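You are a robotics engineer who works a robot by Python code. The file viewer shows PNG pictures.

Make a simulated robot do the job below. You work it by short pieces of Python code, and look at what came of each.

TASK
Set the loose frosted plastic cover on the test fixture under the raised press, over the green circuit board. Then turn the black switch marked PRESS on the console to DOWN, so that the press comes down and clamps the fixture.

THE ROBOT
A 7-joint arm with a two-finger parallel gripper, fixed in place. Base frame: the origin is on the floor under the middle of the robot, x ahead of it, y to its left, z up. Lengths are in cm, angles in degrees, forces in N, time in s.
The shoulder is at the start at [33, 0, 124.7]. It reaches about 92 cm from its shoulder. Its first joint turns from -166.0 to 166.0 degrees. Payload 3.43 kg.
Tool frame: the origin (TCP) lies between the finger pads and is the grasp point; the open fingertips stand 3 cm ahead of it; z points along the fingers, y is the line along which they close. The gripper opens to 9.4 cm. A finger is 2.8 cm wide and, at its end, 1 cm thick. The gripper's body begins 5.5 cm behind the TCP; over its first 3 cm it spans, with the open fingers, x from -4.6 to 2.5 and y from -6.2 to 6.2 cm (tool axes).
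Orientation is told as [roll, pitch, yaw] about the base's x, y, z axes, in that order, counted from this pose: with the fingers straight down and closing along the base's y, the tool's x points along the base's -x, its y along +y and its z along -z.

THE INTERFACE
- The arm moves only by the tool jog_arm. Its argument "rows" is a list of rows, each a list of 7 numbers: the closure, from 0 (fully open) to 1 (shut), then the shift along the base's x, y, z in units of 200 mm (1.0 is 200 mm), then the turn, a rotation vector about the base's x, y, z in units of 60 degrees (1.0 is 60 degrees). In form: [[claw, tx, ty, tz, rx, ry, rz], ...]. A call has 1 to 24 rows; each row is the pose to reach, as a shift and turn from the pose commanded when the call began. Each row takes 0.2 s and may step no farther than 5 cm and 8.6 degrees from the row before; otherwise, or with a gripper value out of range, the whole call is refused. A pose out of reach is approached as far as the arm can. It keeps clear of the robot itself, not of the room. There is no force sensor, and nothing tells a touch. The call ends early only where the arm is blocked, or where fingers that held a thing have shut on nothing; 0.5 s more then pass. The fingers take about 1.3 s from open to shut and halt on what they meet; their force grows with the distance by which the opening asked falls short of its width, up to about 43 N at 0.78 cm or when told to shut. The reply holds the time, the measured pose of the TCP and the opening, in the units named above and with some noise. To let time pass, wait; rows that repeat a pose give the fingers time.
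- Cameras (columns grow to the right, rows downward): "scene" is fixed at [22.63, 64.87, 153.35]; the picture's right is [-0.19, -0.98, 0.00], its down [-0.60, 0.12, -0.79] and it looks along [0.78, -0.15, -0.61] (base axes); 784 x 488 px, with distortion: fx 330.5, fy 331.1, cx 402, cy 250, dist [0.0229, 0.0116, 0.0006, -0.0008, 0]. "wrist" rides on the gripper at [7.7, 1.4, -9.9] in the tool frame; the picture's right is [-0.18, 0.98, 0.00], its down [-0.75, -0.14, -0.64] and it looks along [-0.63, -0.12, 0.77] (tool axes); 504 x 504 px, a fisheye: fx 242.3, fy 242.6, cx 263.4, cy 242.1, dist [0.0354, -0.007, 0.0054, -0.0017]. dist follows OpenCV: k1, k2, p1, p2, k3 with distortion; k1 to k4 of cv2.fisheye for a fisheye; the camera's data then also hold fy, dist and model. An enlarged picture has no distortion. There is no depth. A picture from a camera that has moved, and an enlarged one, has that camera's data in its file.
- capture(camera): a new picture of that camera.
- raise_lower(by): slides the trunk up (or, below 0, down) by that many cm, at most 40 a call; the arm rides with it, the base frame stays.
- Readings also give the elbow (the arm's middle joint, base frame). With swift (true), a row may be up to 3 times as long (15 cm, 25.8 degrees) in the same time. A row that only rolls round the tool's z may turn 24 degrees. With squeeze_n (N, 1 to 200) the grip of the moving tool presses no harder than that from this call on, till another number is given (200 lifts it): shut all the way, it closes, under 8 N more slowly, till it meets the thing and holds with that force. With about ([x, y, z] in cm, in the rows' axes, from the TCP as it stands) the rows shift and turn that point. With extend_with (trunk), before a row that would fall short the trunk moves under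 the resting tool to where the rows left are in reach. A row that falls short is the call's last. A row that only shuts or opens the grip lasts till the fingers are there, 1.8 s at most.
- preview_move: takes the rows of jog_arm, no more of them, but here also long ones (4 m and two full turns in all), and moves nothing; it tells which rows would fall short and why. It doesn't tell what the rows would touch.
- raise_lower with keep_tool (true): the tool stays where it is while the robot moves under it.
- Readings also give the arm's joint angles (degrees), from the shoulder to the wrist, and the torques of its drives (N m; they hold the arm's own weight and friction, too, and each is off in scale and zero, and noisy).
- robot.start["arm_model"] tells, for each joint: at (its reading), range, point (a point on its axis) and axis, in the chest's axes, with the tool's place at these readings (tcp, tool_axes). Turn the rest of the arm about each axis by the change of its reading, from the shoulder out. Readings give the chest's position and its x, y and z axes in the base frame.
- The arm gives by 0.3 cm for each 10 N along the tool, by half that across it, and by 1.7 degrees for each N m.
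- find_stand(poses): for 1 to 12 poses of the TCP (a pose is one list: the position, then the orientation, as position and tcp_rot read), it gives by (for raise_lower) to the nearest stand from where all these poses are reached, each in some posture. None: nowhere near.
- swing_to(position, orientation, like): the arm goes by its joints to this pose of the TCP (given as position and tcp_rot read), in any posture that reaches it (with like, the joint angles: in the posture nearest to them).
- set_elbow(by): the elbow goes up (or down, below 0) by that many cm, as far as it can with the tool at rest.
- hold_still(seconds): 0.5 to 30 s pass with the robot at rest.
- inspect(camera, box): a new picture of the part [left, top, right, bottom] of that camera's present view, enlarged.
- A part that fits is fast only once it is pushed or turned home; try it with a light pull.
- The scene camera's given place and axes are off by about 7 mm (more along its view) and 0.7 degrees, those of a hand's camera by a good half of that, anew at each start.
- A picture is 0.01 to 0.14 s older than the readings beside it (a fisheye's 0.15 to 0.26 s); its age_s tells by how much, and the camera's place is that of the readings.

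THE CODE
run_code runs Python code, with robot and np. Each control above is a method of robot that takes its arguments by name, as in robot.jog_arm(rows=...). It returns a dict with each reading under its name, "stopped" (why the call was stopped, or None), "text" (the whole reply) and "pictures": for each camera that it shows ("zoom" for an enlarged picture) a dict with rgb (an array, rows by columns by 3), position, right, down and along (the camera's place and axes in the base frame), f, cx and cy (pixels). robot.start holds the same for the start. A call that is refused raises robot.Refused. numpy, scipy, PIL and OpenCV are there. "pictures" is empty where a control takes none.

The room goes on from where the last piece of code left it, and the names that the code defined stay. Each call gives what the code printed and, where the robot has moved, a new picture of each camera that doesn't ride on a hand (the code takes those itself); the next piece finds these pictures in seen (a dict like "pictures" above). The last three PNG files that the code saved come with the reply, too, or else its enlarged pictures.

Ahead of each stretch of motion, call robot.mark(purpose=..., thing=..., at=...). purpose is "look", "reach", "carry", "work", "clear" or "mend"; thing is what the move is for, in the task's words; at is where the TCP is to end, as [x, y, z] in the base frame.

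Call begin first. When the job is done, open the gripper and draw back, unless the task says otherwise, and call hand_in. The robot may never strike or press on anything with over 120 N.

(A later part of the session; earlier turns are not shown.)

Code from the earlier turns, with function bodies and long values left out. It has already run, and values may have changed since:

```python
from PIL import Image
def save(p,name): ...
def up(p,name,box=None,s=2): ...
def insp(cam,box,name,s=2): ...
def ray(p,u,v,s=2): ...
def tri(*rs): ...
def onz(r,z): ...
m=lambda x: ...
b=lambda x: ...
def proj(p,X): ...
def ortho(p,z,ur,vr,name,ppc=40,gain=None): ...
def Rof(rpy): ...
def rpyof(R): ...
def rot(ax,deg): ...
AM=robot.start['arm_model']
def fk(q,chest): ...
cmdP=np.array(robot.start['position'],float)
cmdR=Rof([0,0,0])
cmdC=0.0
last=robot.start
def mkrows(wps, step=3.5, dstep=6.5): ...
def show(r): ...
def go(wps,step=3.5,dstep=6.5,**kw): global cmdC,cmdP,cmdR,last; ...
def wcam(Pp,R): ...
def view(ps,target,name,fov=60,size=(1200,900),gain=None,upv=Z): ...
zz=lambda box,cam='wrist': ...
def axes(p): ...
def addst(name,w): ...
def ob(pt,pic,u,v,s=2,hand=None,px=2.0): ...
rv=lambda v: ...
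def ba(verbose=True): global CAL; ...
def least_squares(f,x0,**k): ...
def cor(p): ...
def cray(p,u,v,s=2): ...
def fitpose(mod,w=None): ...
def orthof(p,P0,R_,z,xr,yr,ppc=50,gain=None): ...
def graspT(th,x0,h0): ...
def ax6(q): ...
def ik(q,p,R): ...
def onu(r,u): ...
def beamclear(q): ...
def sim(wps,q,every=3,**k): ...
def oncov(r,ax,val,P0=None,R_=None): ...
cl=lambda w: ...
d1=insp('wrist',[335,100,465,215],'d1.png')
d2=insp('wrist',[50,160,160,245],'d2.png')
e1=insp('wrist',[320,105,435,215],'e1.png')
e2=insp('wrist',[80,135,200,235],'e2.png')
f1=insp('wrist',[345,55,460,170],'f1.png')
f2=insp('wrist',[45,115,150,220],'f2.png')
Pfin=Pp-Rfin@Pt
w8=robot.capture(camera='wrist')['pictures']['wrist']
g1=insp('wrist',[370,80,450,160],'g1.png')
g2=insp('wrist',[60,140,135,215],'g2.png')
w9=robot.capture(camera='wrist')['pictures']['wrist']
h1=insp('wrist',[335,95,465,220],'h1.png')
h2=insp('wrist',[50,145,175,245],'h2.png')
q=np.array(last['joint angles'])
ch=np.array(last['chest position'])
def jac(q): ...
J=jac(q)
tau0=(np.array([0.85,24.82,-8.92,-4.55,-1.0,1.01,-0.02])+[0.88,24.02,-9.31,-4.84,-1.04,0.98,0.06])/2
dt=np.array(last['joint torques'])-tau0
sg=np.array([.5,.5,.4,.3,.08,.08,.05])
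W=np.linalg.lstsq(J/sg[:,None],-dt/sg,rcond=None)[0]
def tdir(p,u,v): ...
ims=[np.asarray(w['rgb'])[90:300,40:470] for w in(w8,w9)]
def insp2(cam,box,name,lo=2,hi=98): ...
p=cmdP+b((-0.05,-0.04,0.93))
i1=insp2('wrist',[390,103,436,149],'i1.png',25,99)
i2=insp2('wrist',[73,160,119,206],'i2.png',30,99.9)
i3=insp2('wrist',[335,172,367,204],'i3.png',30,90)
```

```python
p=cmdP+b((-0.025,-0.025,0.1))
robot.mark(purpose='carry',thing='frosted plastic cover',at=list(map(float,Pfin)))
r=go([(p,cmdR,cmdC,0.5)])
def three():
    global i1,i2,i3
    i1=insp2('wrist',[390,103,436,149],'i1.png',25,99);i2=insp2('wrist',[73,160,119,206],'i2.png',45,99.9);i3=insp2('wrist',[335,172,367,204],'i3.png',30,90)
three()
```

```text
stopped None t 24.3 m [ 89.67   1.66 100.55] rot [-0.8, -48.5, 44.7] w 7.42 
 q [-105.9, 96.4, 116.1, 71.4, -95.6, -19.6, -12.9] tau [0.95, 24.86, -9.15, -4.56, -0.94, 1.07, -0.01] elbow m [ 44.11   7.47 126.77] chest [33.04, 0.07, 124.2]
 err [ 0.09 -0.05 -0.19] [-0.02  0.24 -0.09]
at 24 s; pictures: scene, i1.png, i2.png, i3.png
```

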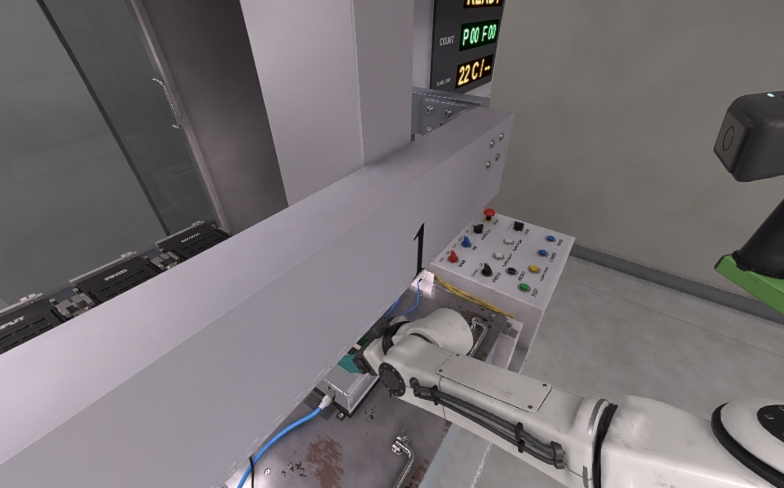

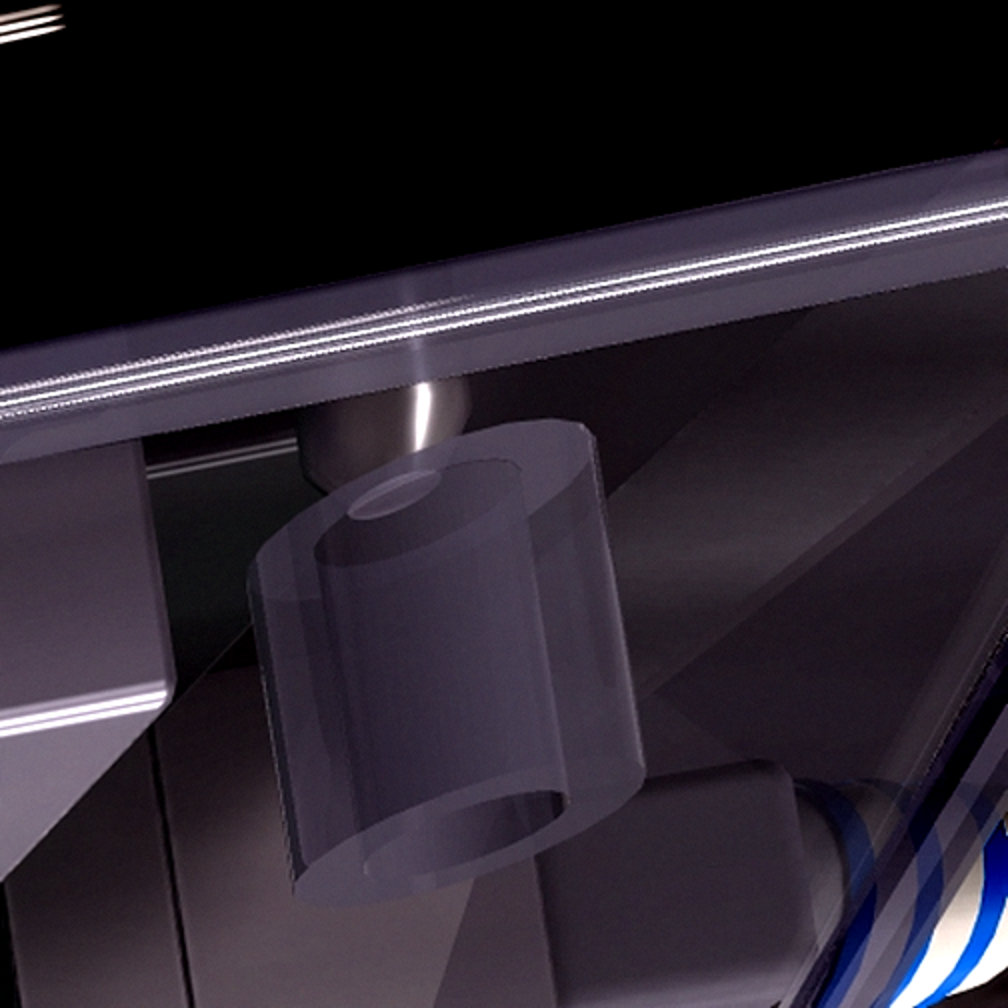

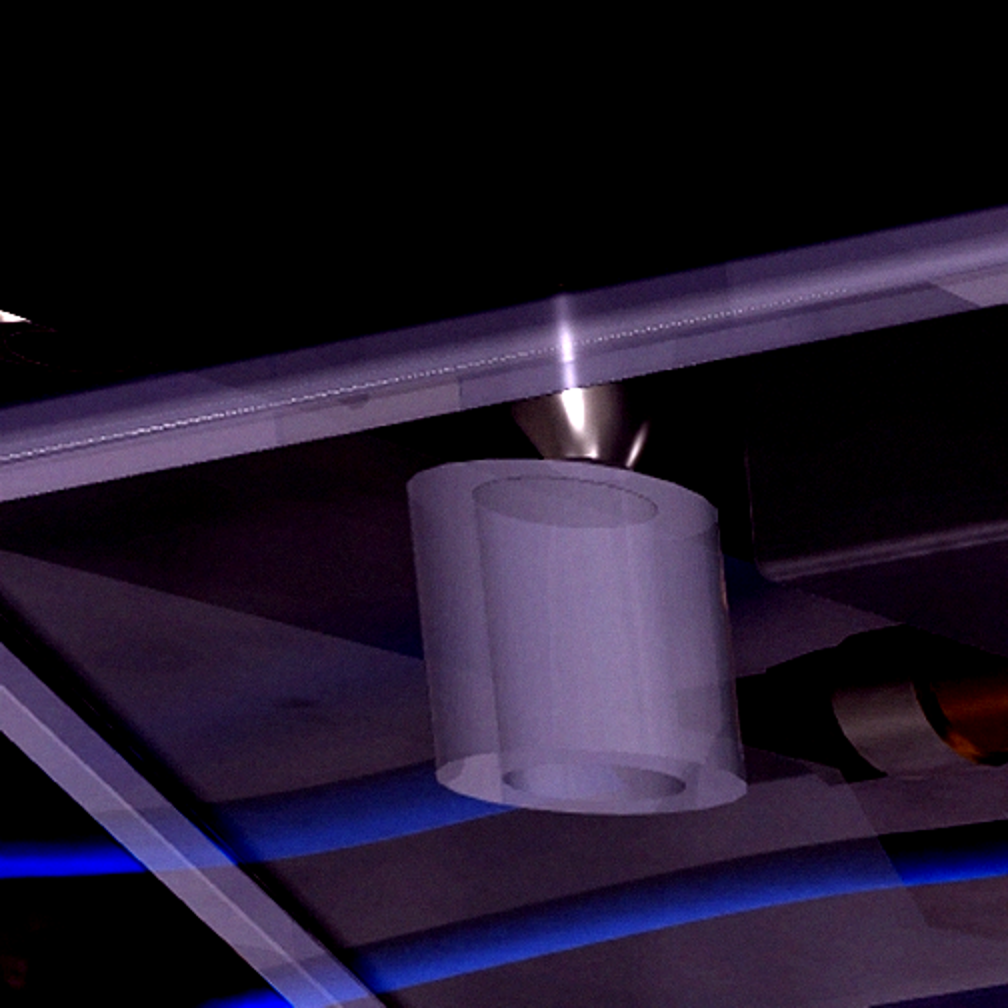

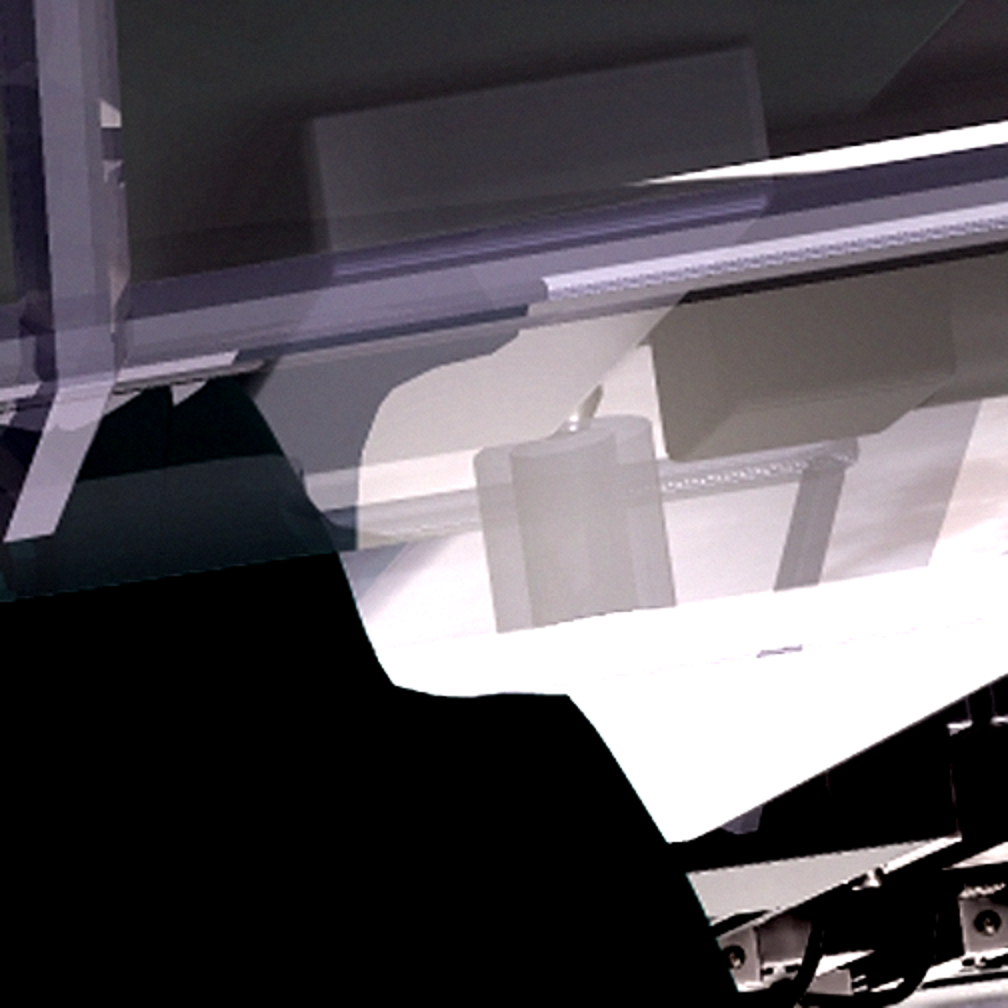

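```python
p=cmdP+b((0.1,0.005,0.02))
r=go([(p,cmdR,cmdC,0.5),(p+b((0,0,-0.3)),cmdR,cmdC,0.15)])
three()
```

```text
stopped None t 25.2 m [ 89.75   1.71 100.49] rot [-0.6, -48.7, 44.4] w 7.42 
 q [-105.8, 96.1, 116.1, 71.0, -95.4, -19.4, -12.7] tau [1.12, 23.39, -7.94, -4.83, -1.07, 0.59, -0.14] elbow m [ 44.25   7.69 126.87] chest [33.03, 0.06, 124.21]
 err [ 0.06 -0.    0.03] [ 0.11  0.04 -0.24]
at 25 s; pictures: scene, i1.png, i2.png, i3.png
```

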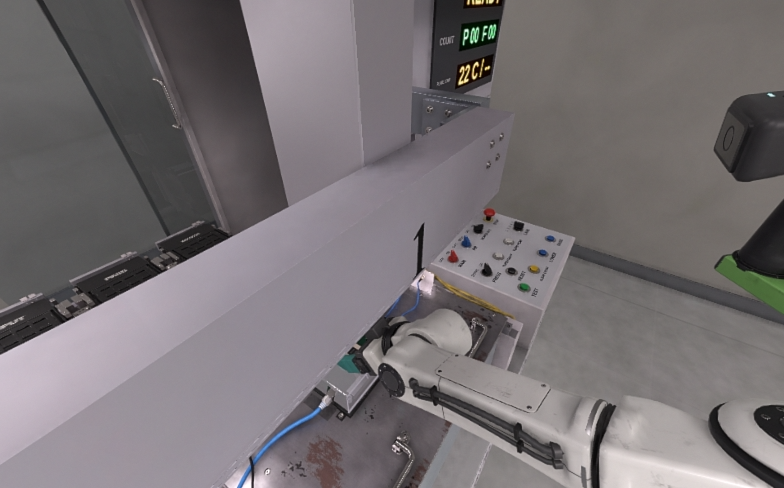

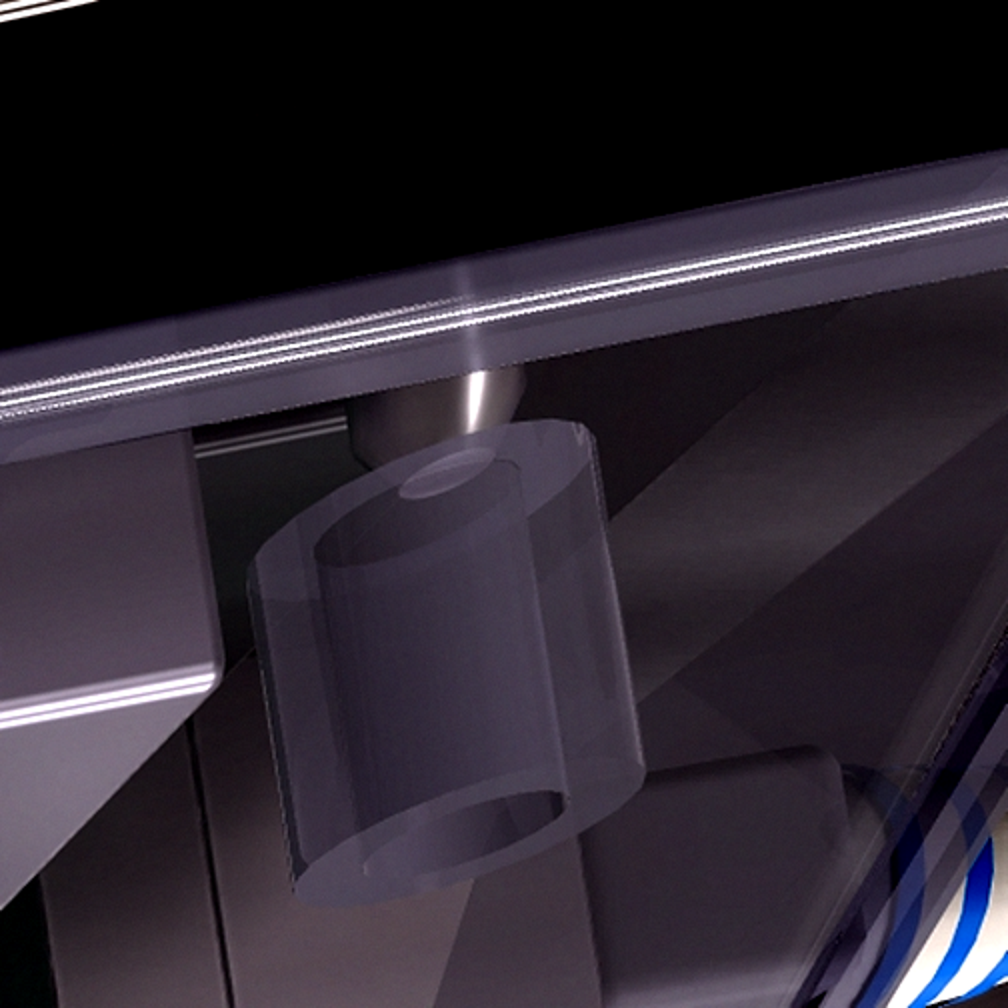

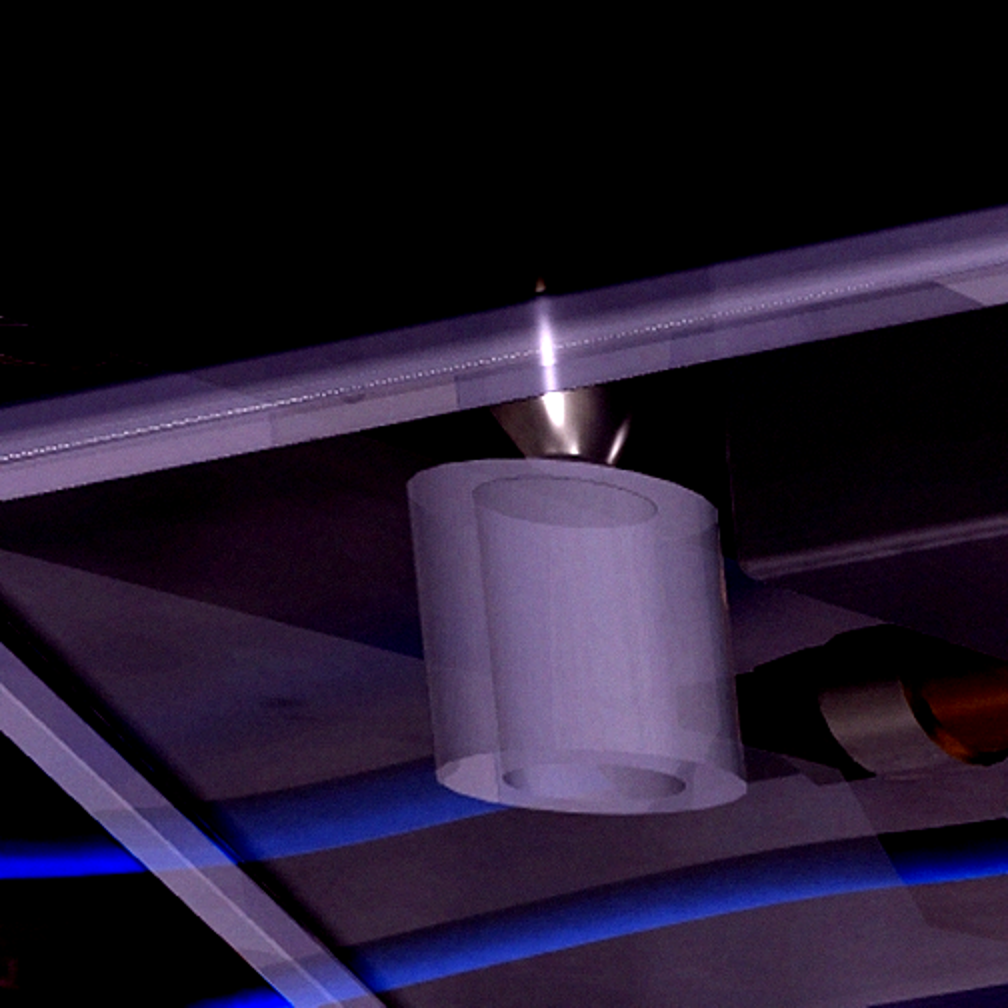

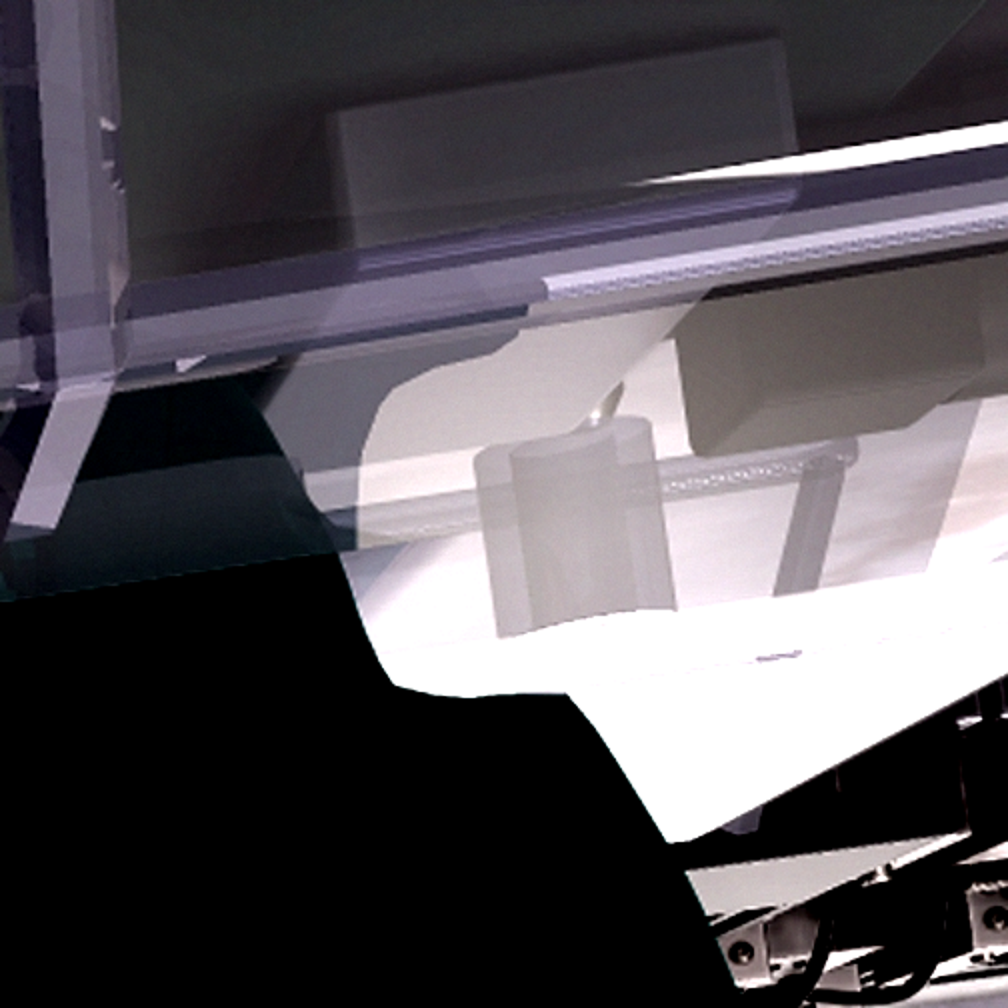

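```python
p=cmdP+b((-0.01,0.05,0.16))
robot.mark(purpose='carry',thing='frosted plastic cover',at=list(map(float,p)))
r=go([(p,cmdR,cmdC),(p,cmdR,cl(7.1))],squeeze_n=5)
w11=robot.capture(camera='wrist')['pictures']['wrist'];addst('11',w11)
z18=insp('scene',[315,375,375,430],'z18.png')
h1=insp('wrist',[335,75,465,220],'h1.png');h2=insp('wrist',[50,135,175,245],'h2.png')
```

```text
stopped None t 26.7 m [ 89.73   1.71 100.5 ] rot [-0.7, -48.7, 44.7] w 6.99 
 q [-105.8, 96.2, 116.0, 71.1, -95.2, -19.4, -13.1] tau [-0.1, 23.83, -9.06, -4.86, -1.07, 0.87, 0.09] elbow m [ 44.25   7.69 126.87] chest [33.03, 0.07, 124.2]
 err [ 0.06 -0.06 -0.12] [ 0.04  0.04 -0.02]
at 27 s; pictures: scene, z18.png, h1.png, h2.png
```

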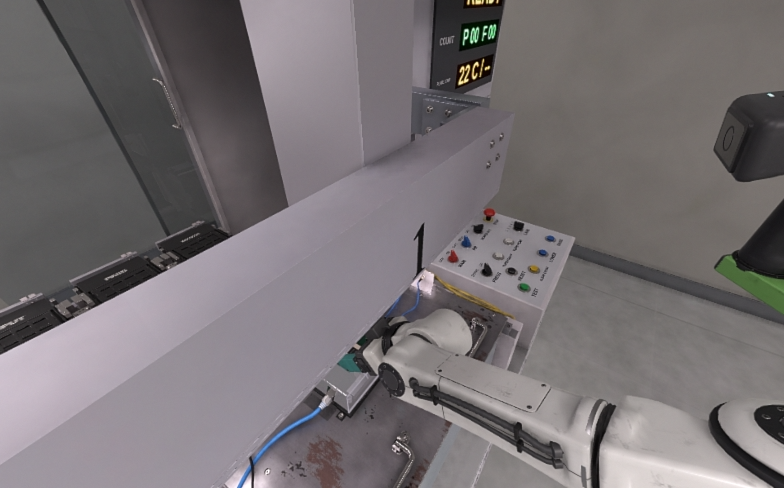

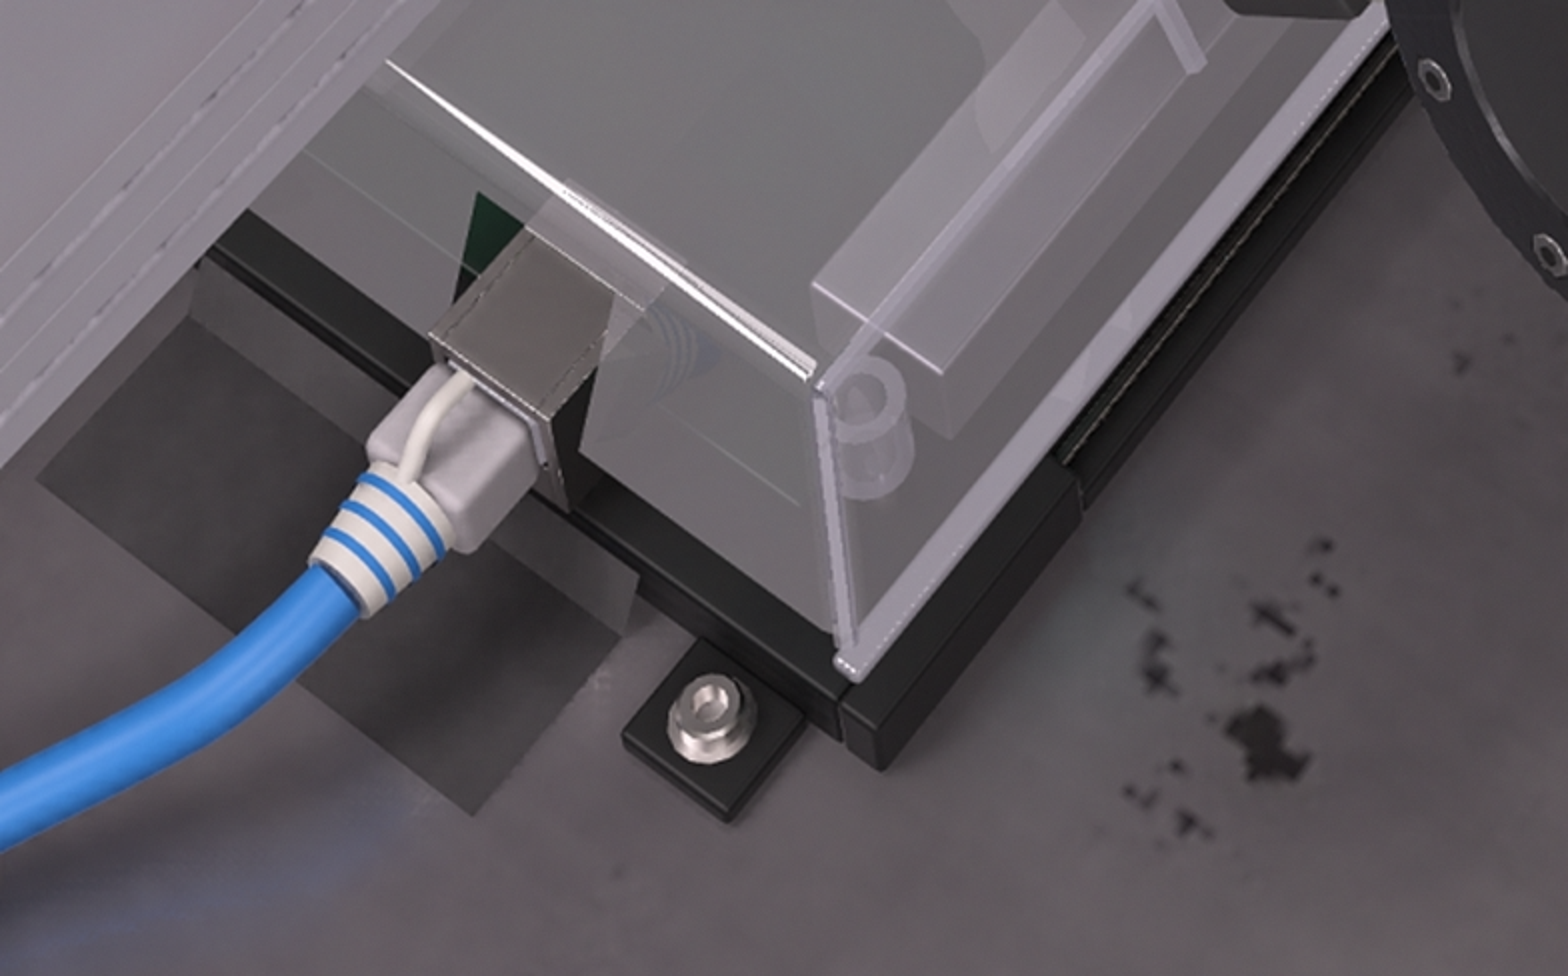

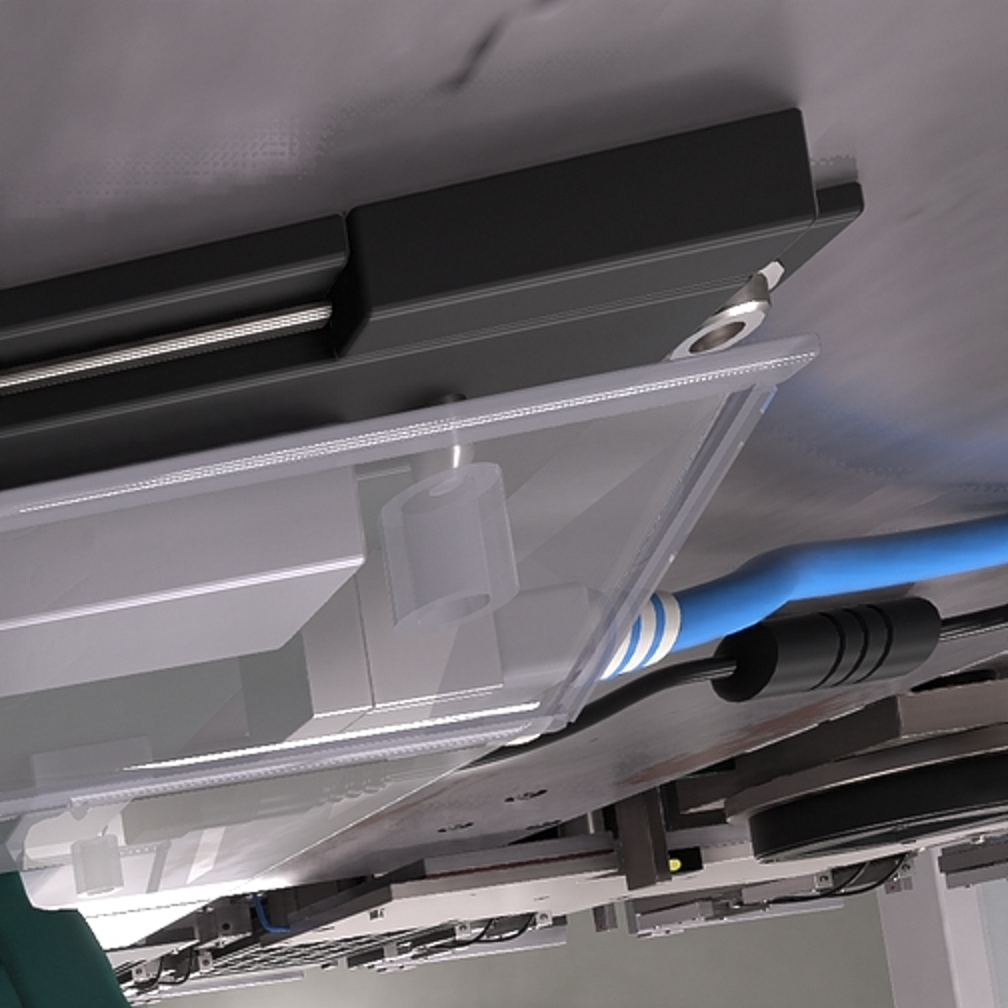

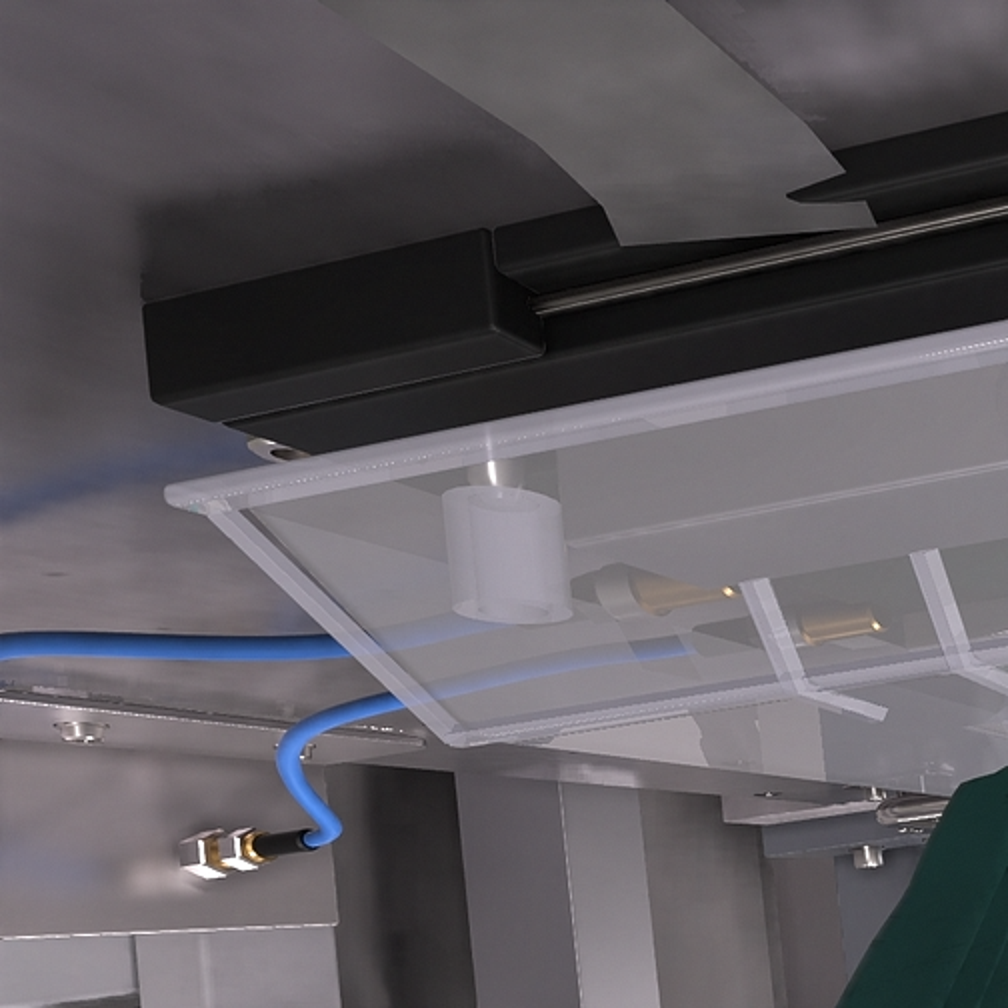

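```python
three()
```

```text
at 27 s; pictures: i1.png, i2.png, i3.png
```

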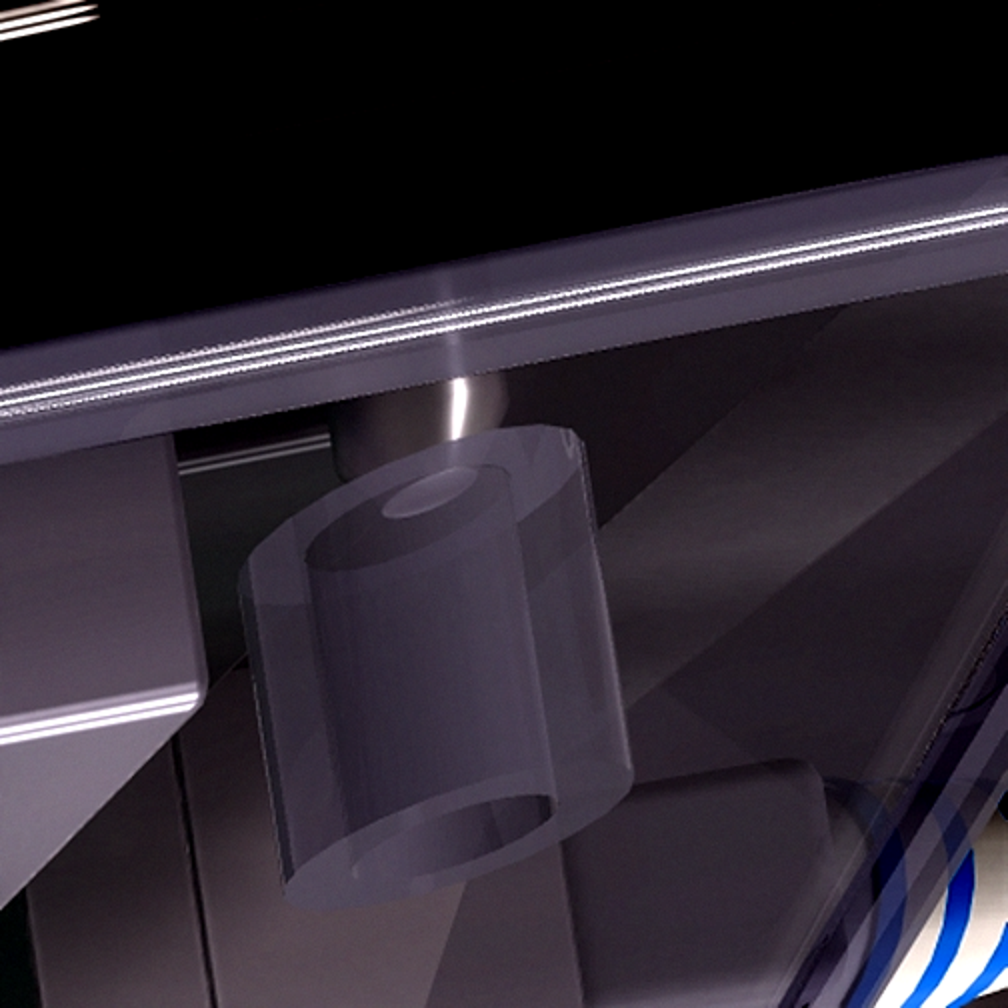

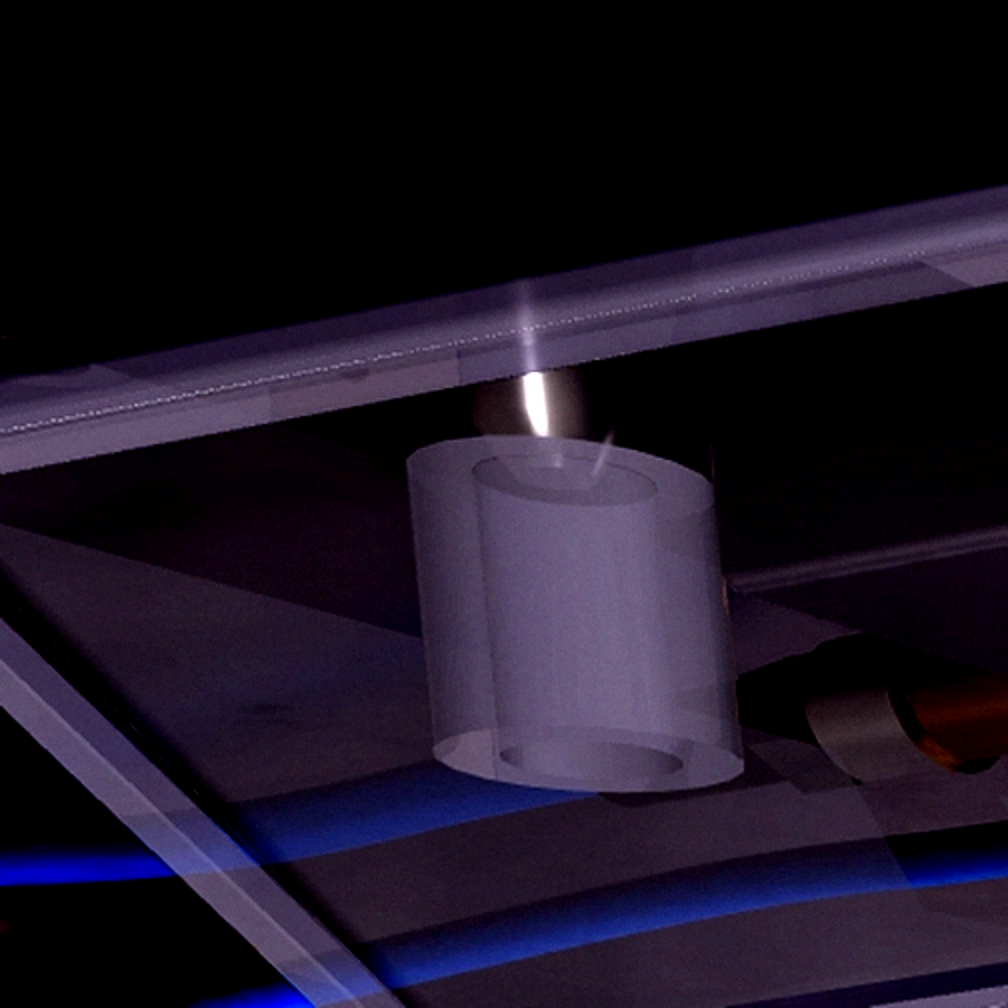

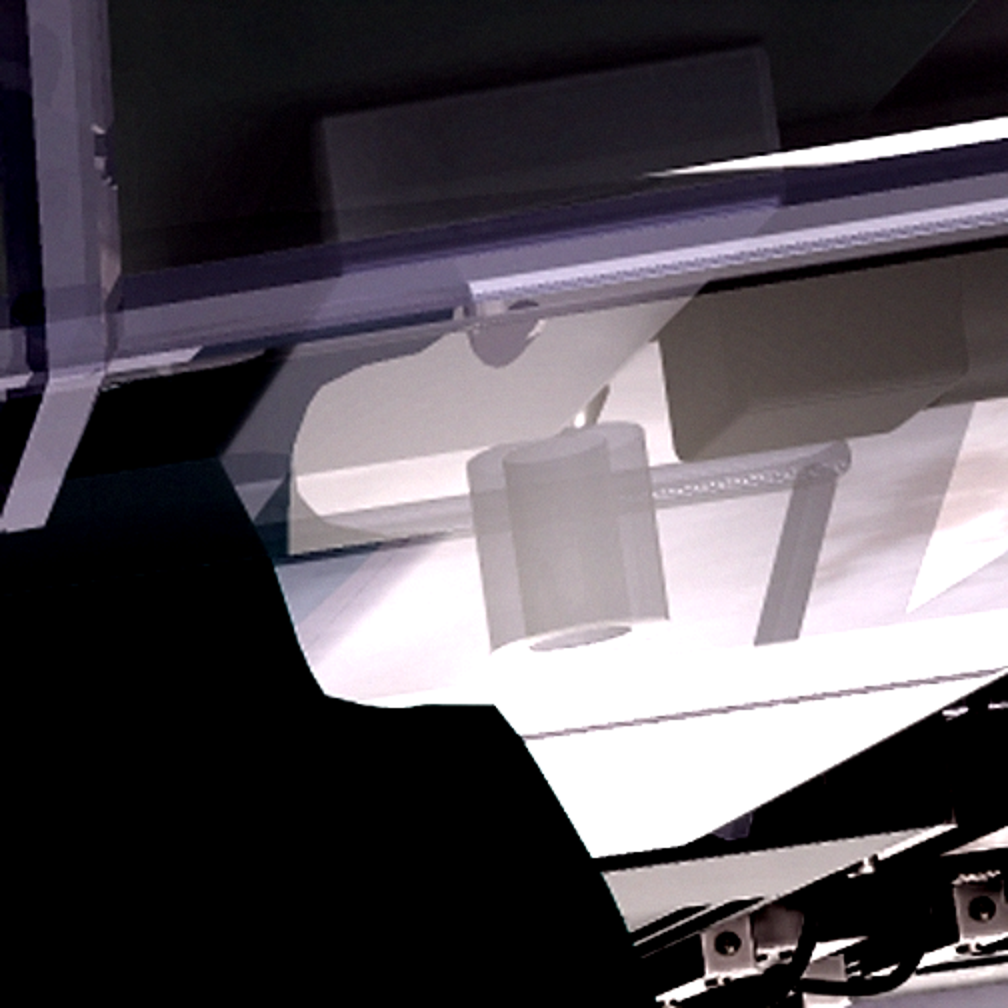

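```python
j1=zz([340,110,470,230]);j2=zz([50,150,200,260]);j3=zz([170,120,370,260])
_=view([j1],(91,10.5,97),'v1.png',fov=32,size=(1300,900),gain=(10,220))
_=view([j2],(91,-7.5,97),'v2.png',fov=32,size=(1300,900),gain=(10,180))
_=view([j3],(91,1.6,98),'v3.png',fov=48,size=(1300,900),gain=(10,220))
```

```text
at 27 s; pictures: v1.png, v2.png, v3.png
```

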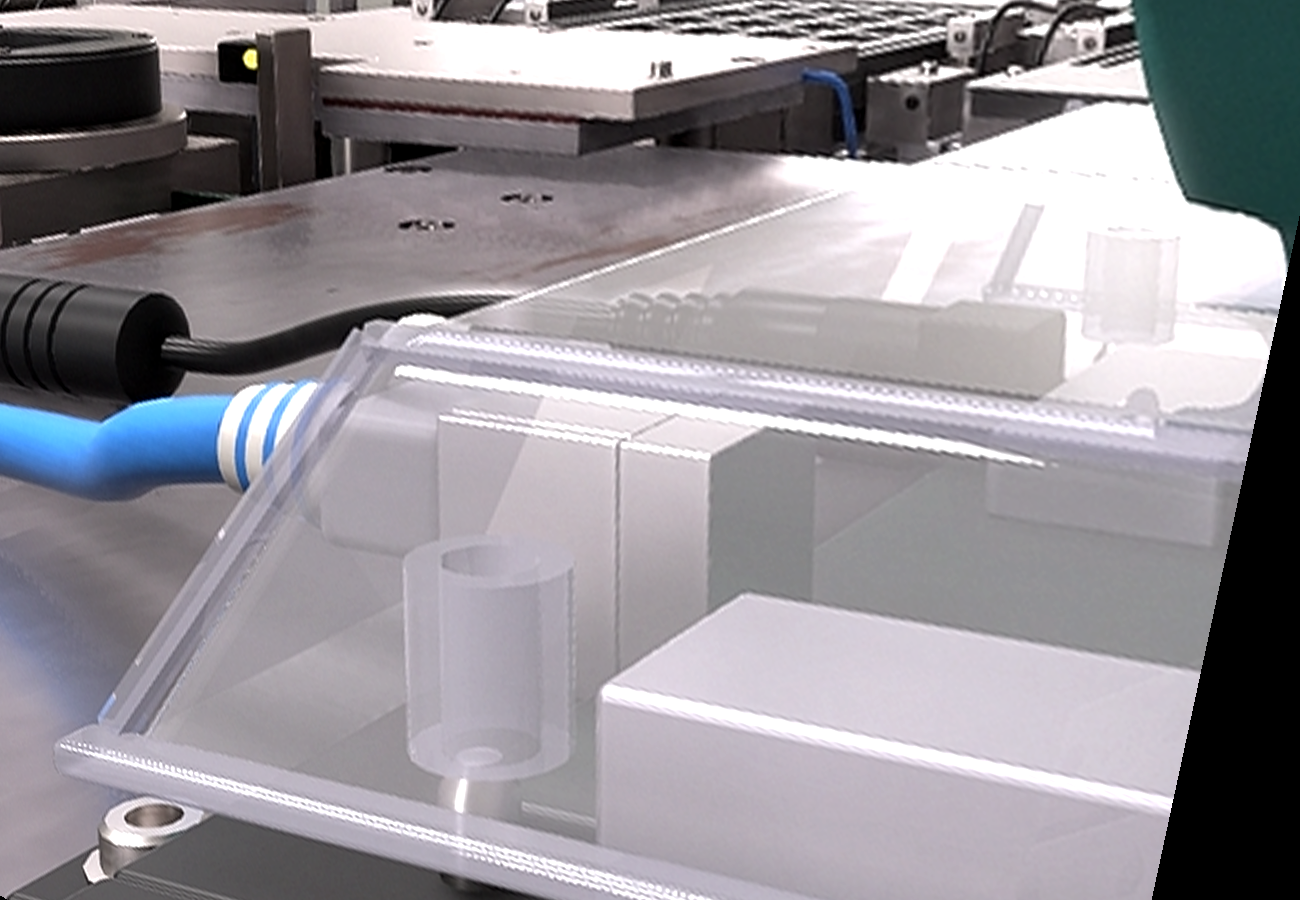

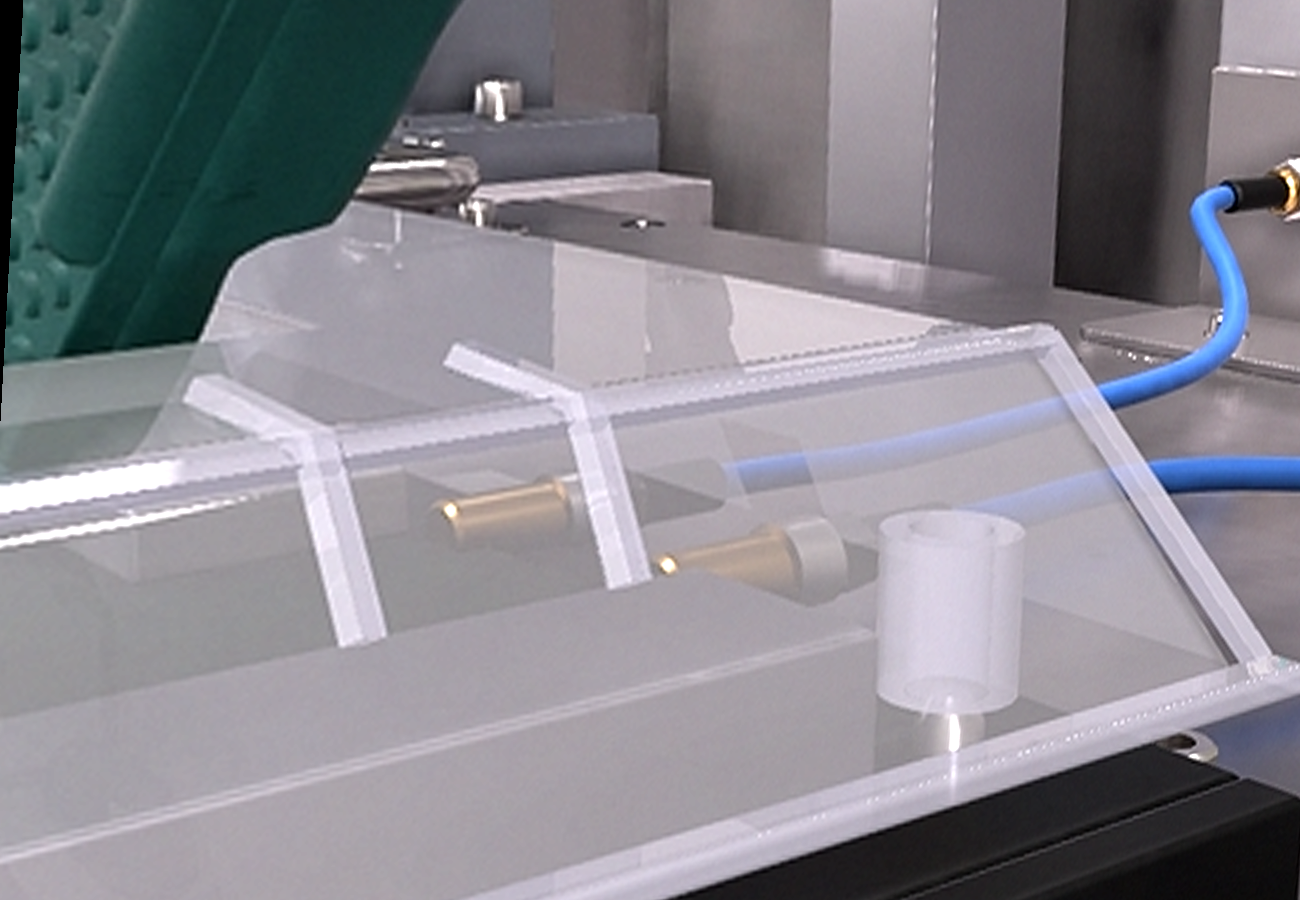

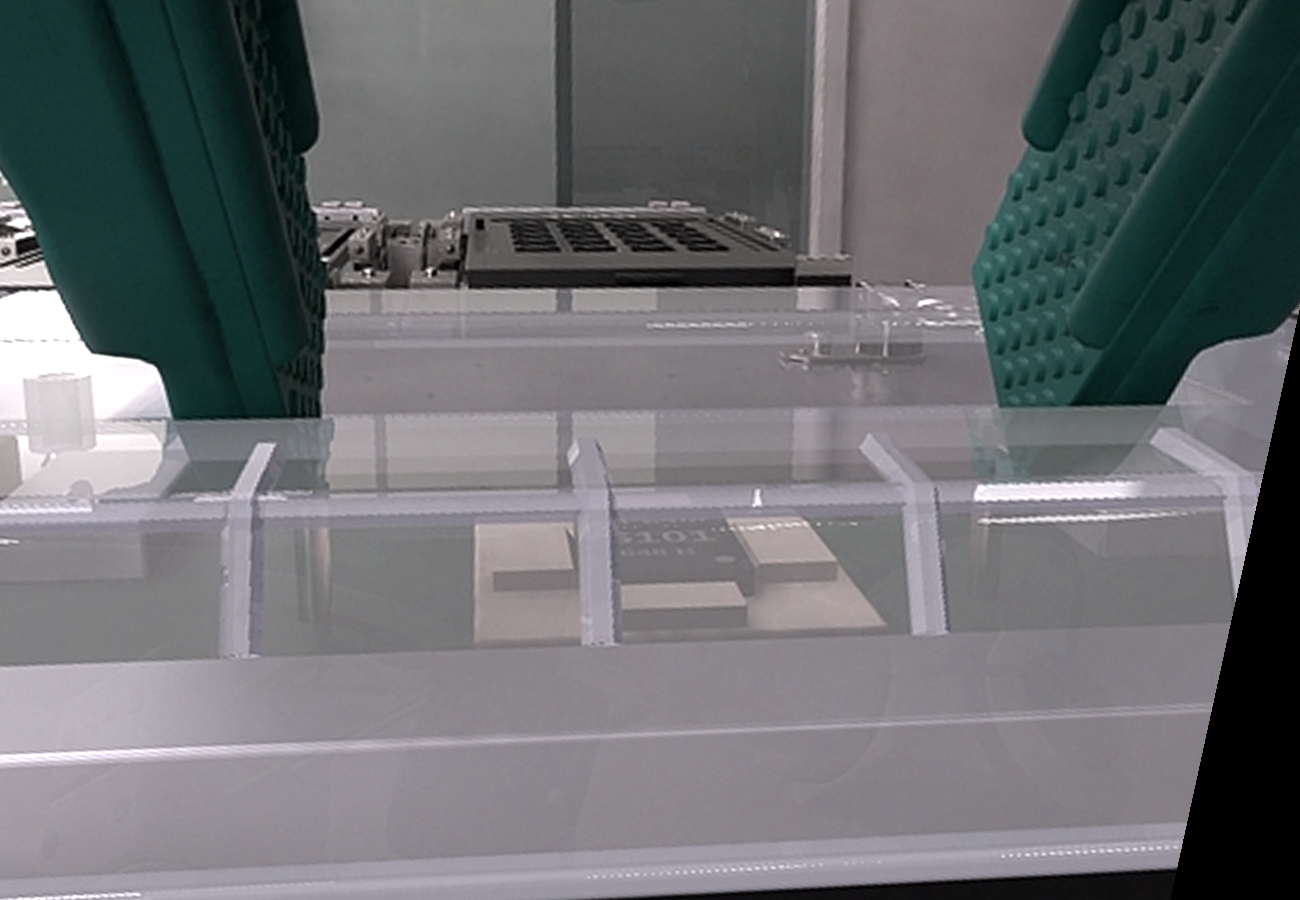

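```python
robot.mark(purpose='work',thing='frosted plastic cover',at=list(map(float,Pfin)))
p0=cmdP.copy()
r=go([(p0,cmdR,cl(7.85)),(p0+b((0,0,-0.4)),cmdR,cl(7.85),0.25),(p0+b((-0.15,0.1,-0.45)),cmdR,cl(7.85),0.045)],squeeze_n=30)
def three():
    global i1,i2,i3
    i1=insp2('wrist',[390,103,436,149],'i1.png',25,99);i2=insp2('wrist',[73,160,119,206],'i2.png',38,99.9);i3=insp2('wrist',[335,172,367,204],'i3.png',30,90)
three()
```

```text
stopped None t 33.4 m [ 89.56   1.65 100.36] rot [-0.1, -49.0, 44.1] w 7.41 
 q [-105.7, 96.4, 116.4, 71.2, -94.1, -19.0, -14.2] tau [-1.57, 20.59, -4.43, -4.53, -0.61, -0.36, -0.28] elbow m [ 44.13   7.61 126.84] chest [33.03, 0.06, 124.2]
 err [ 0.04 -0.21  0.19] [ 0.44 -0.26 -0.17]
at 33 s; pictures: scene, i1.png, i2.png, i3.png
```

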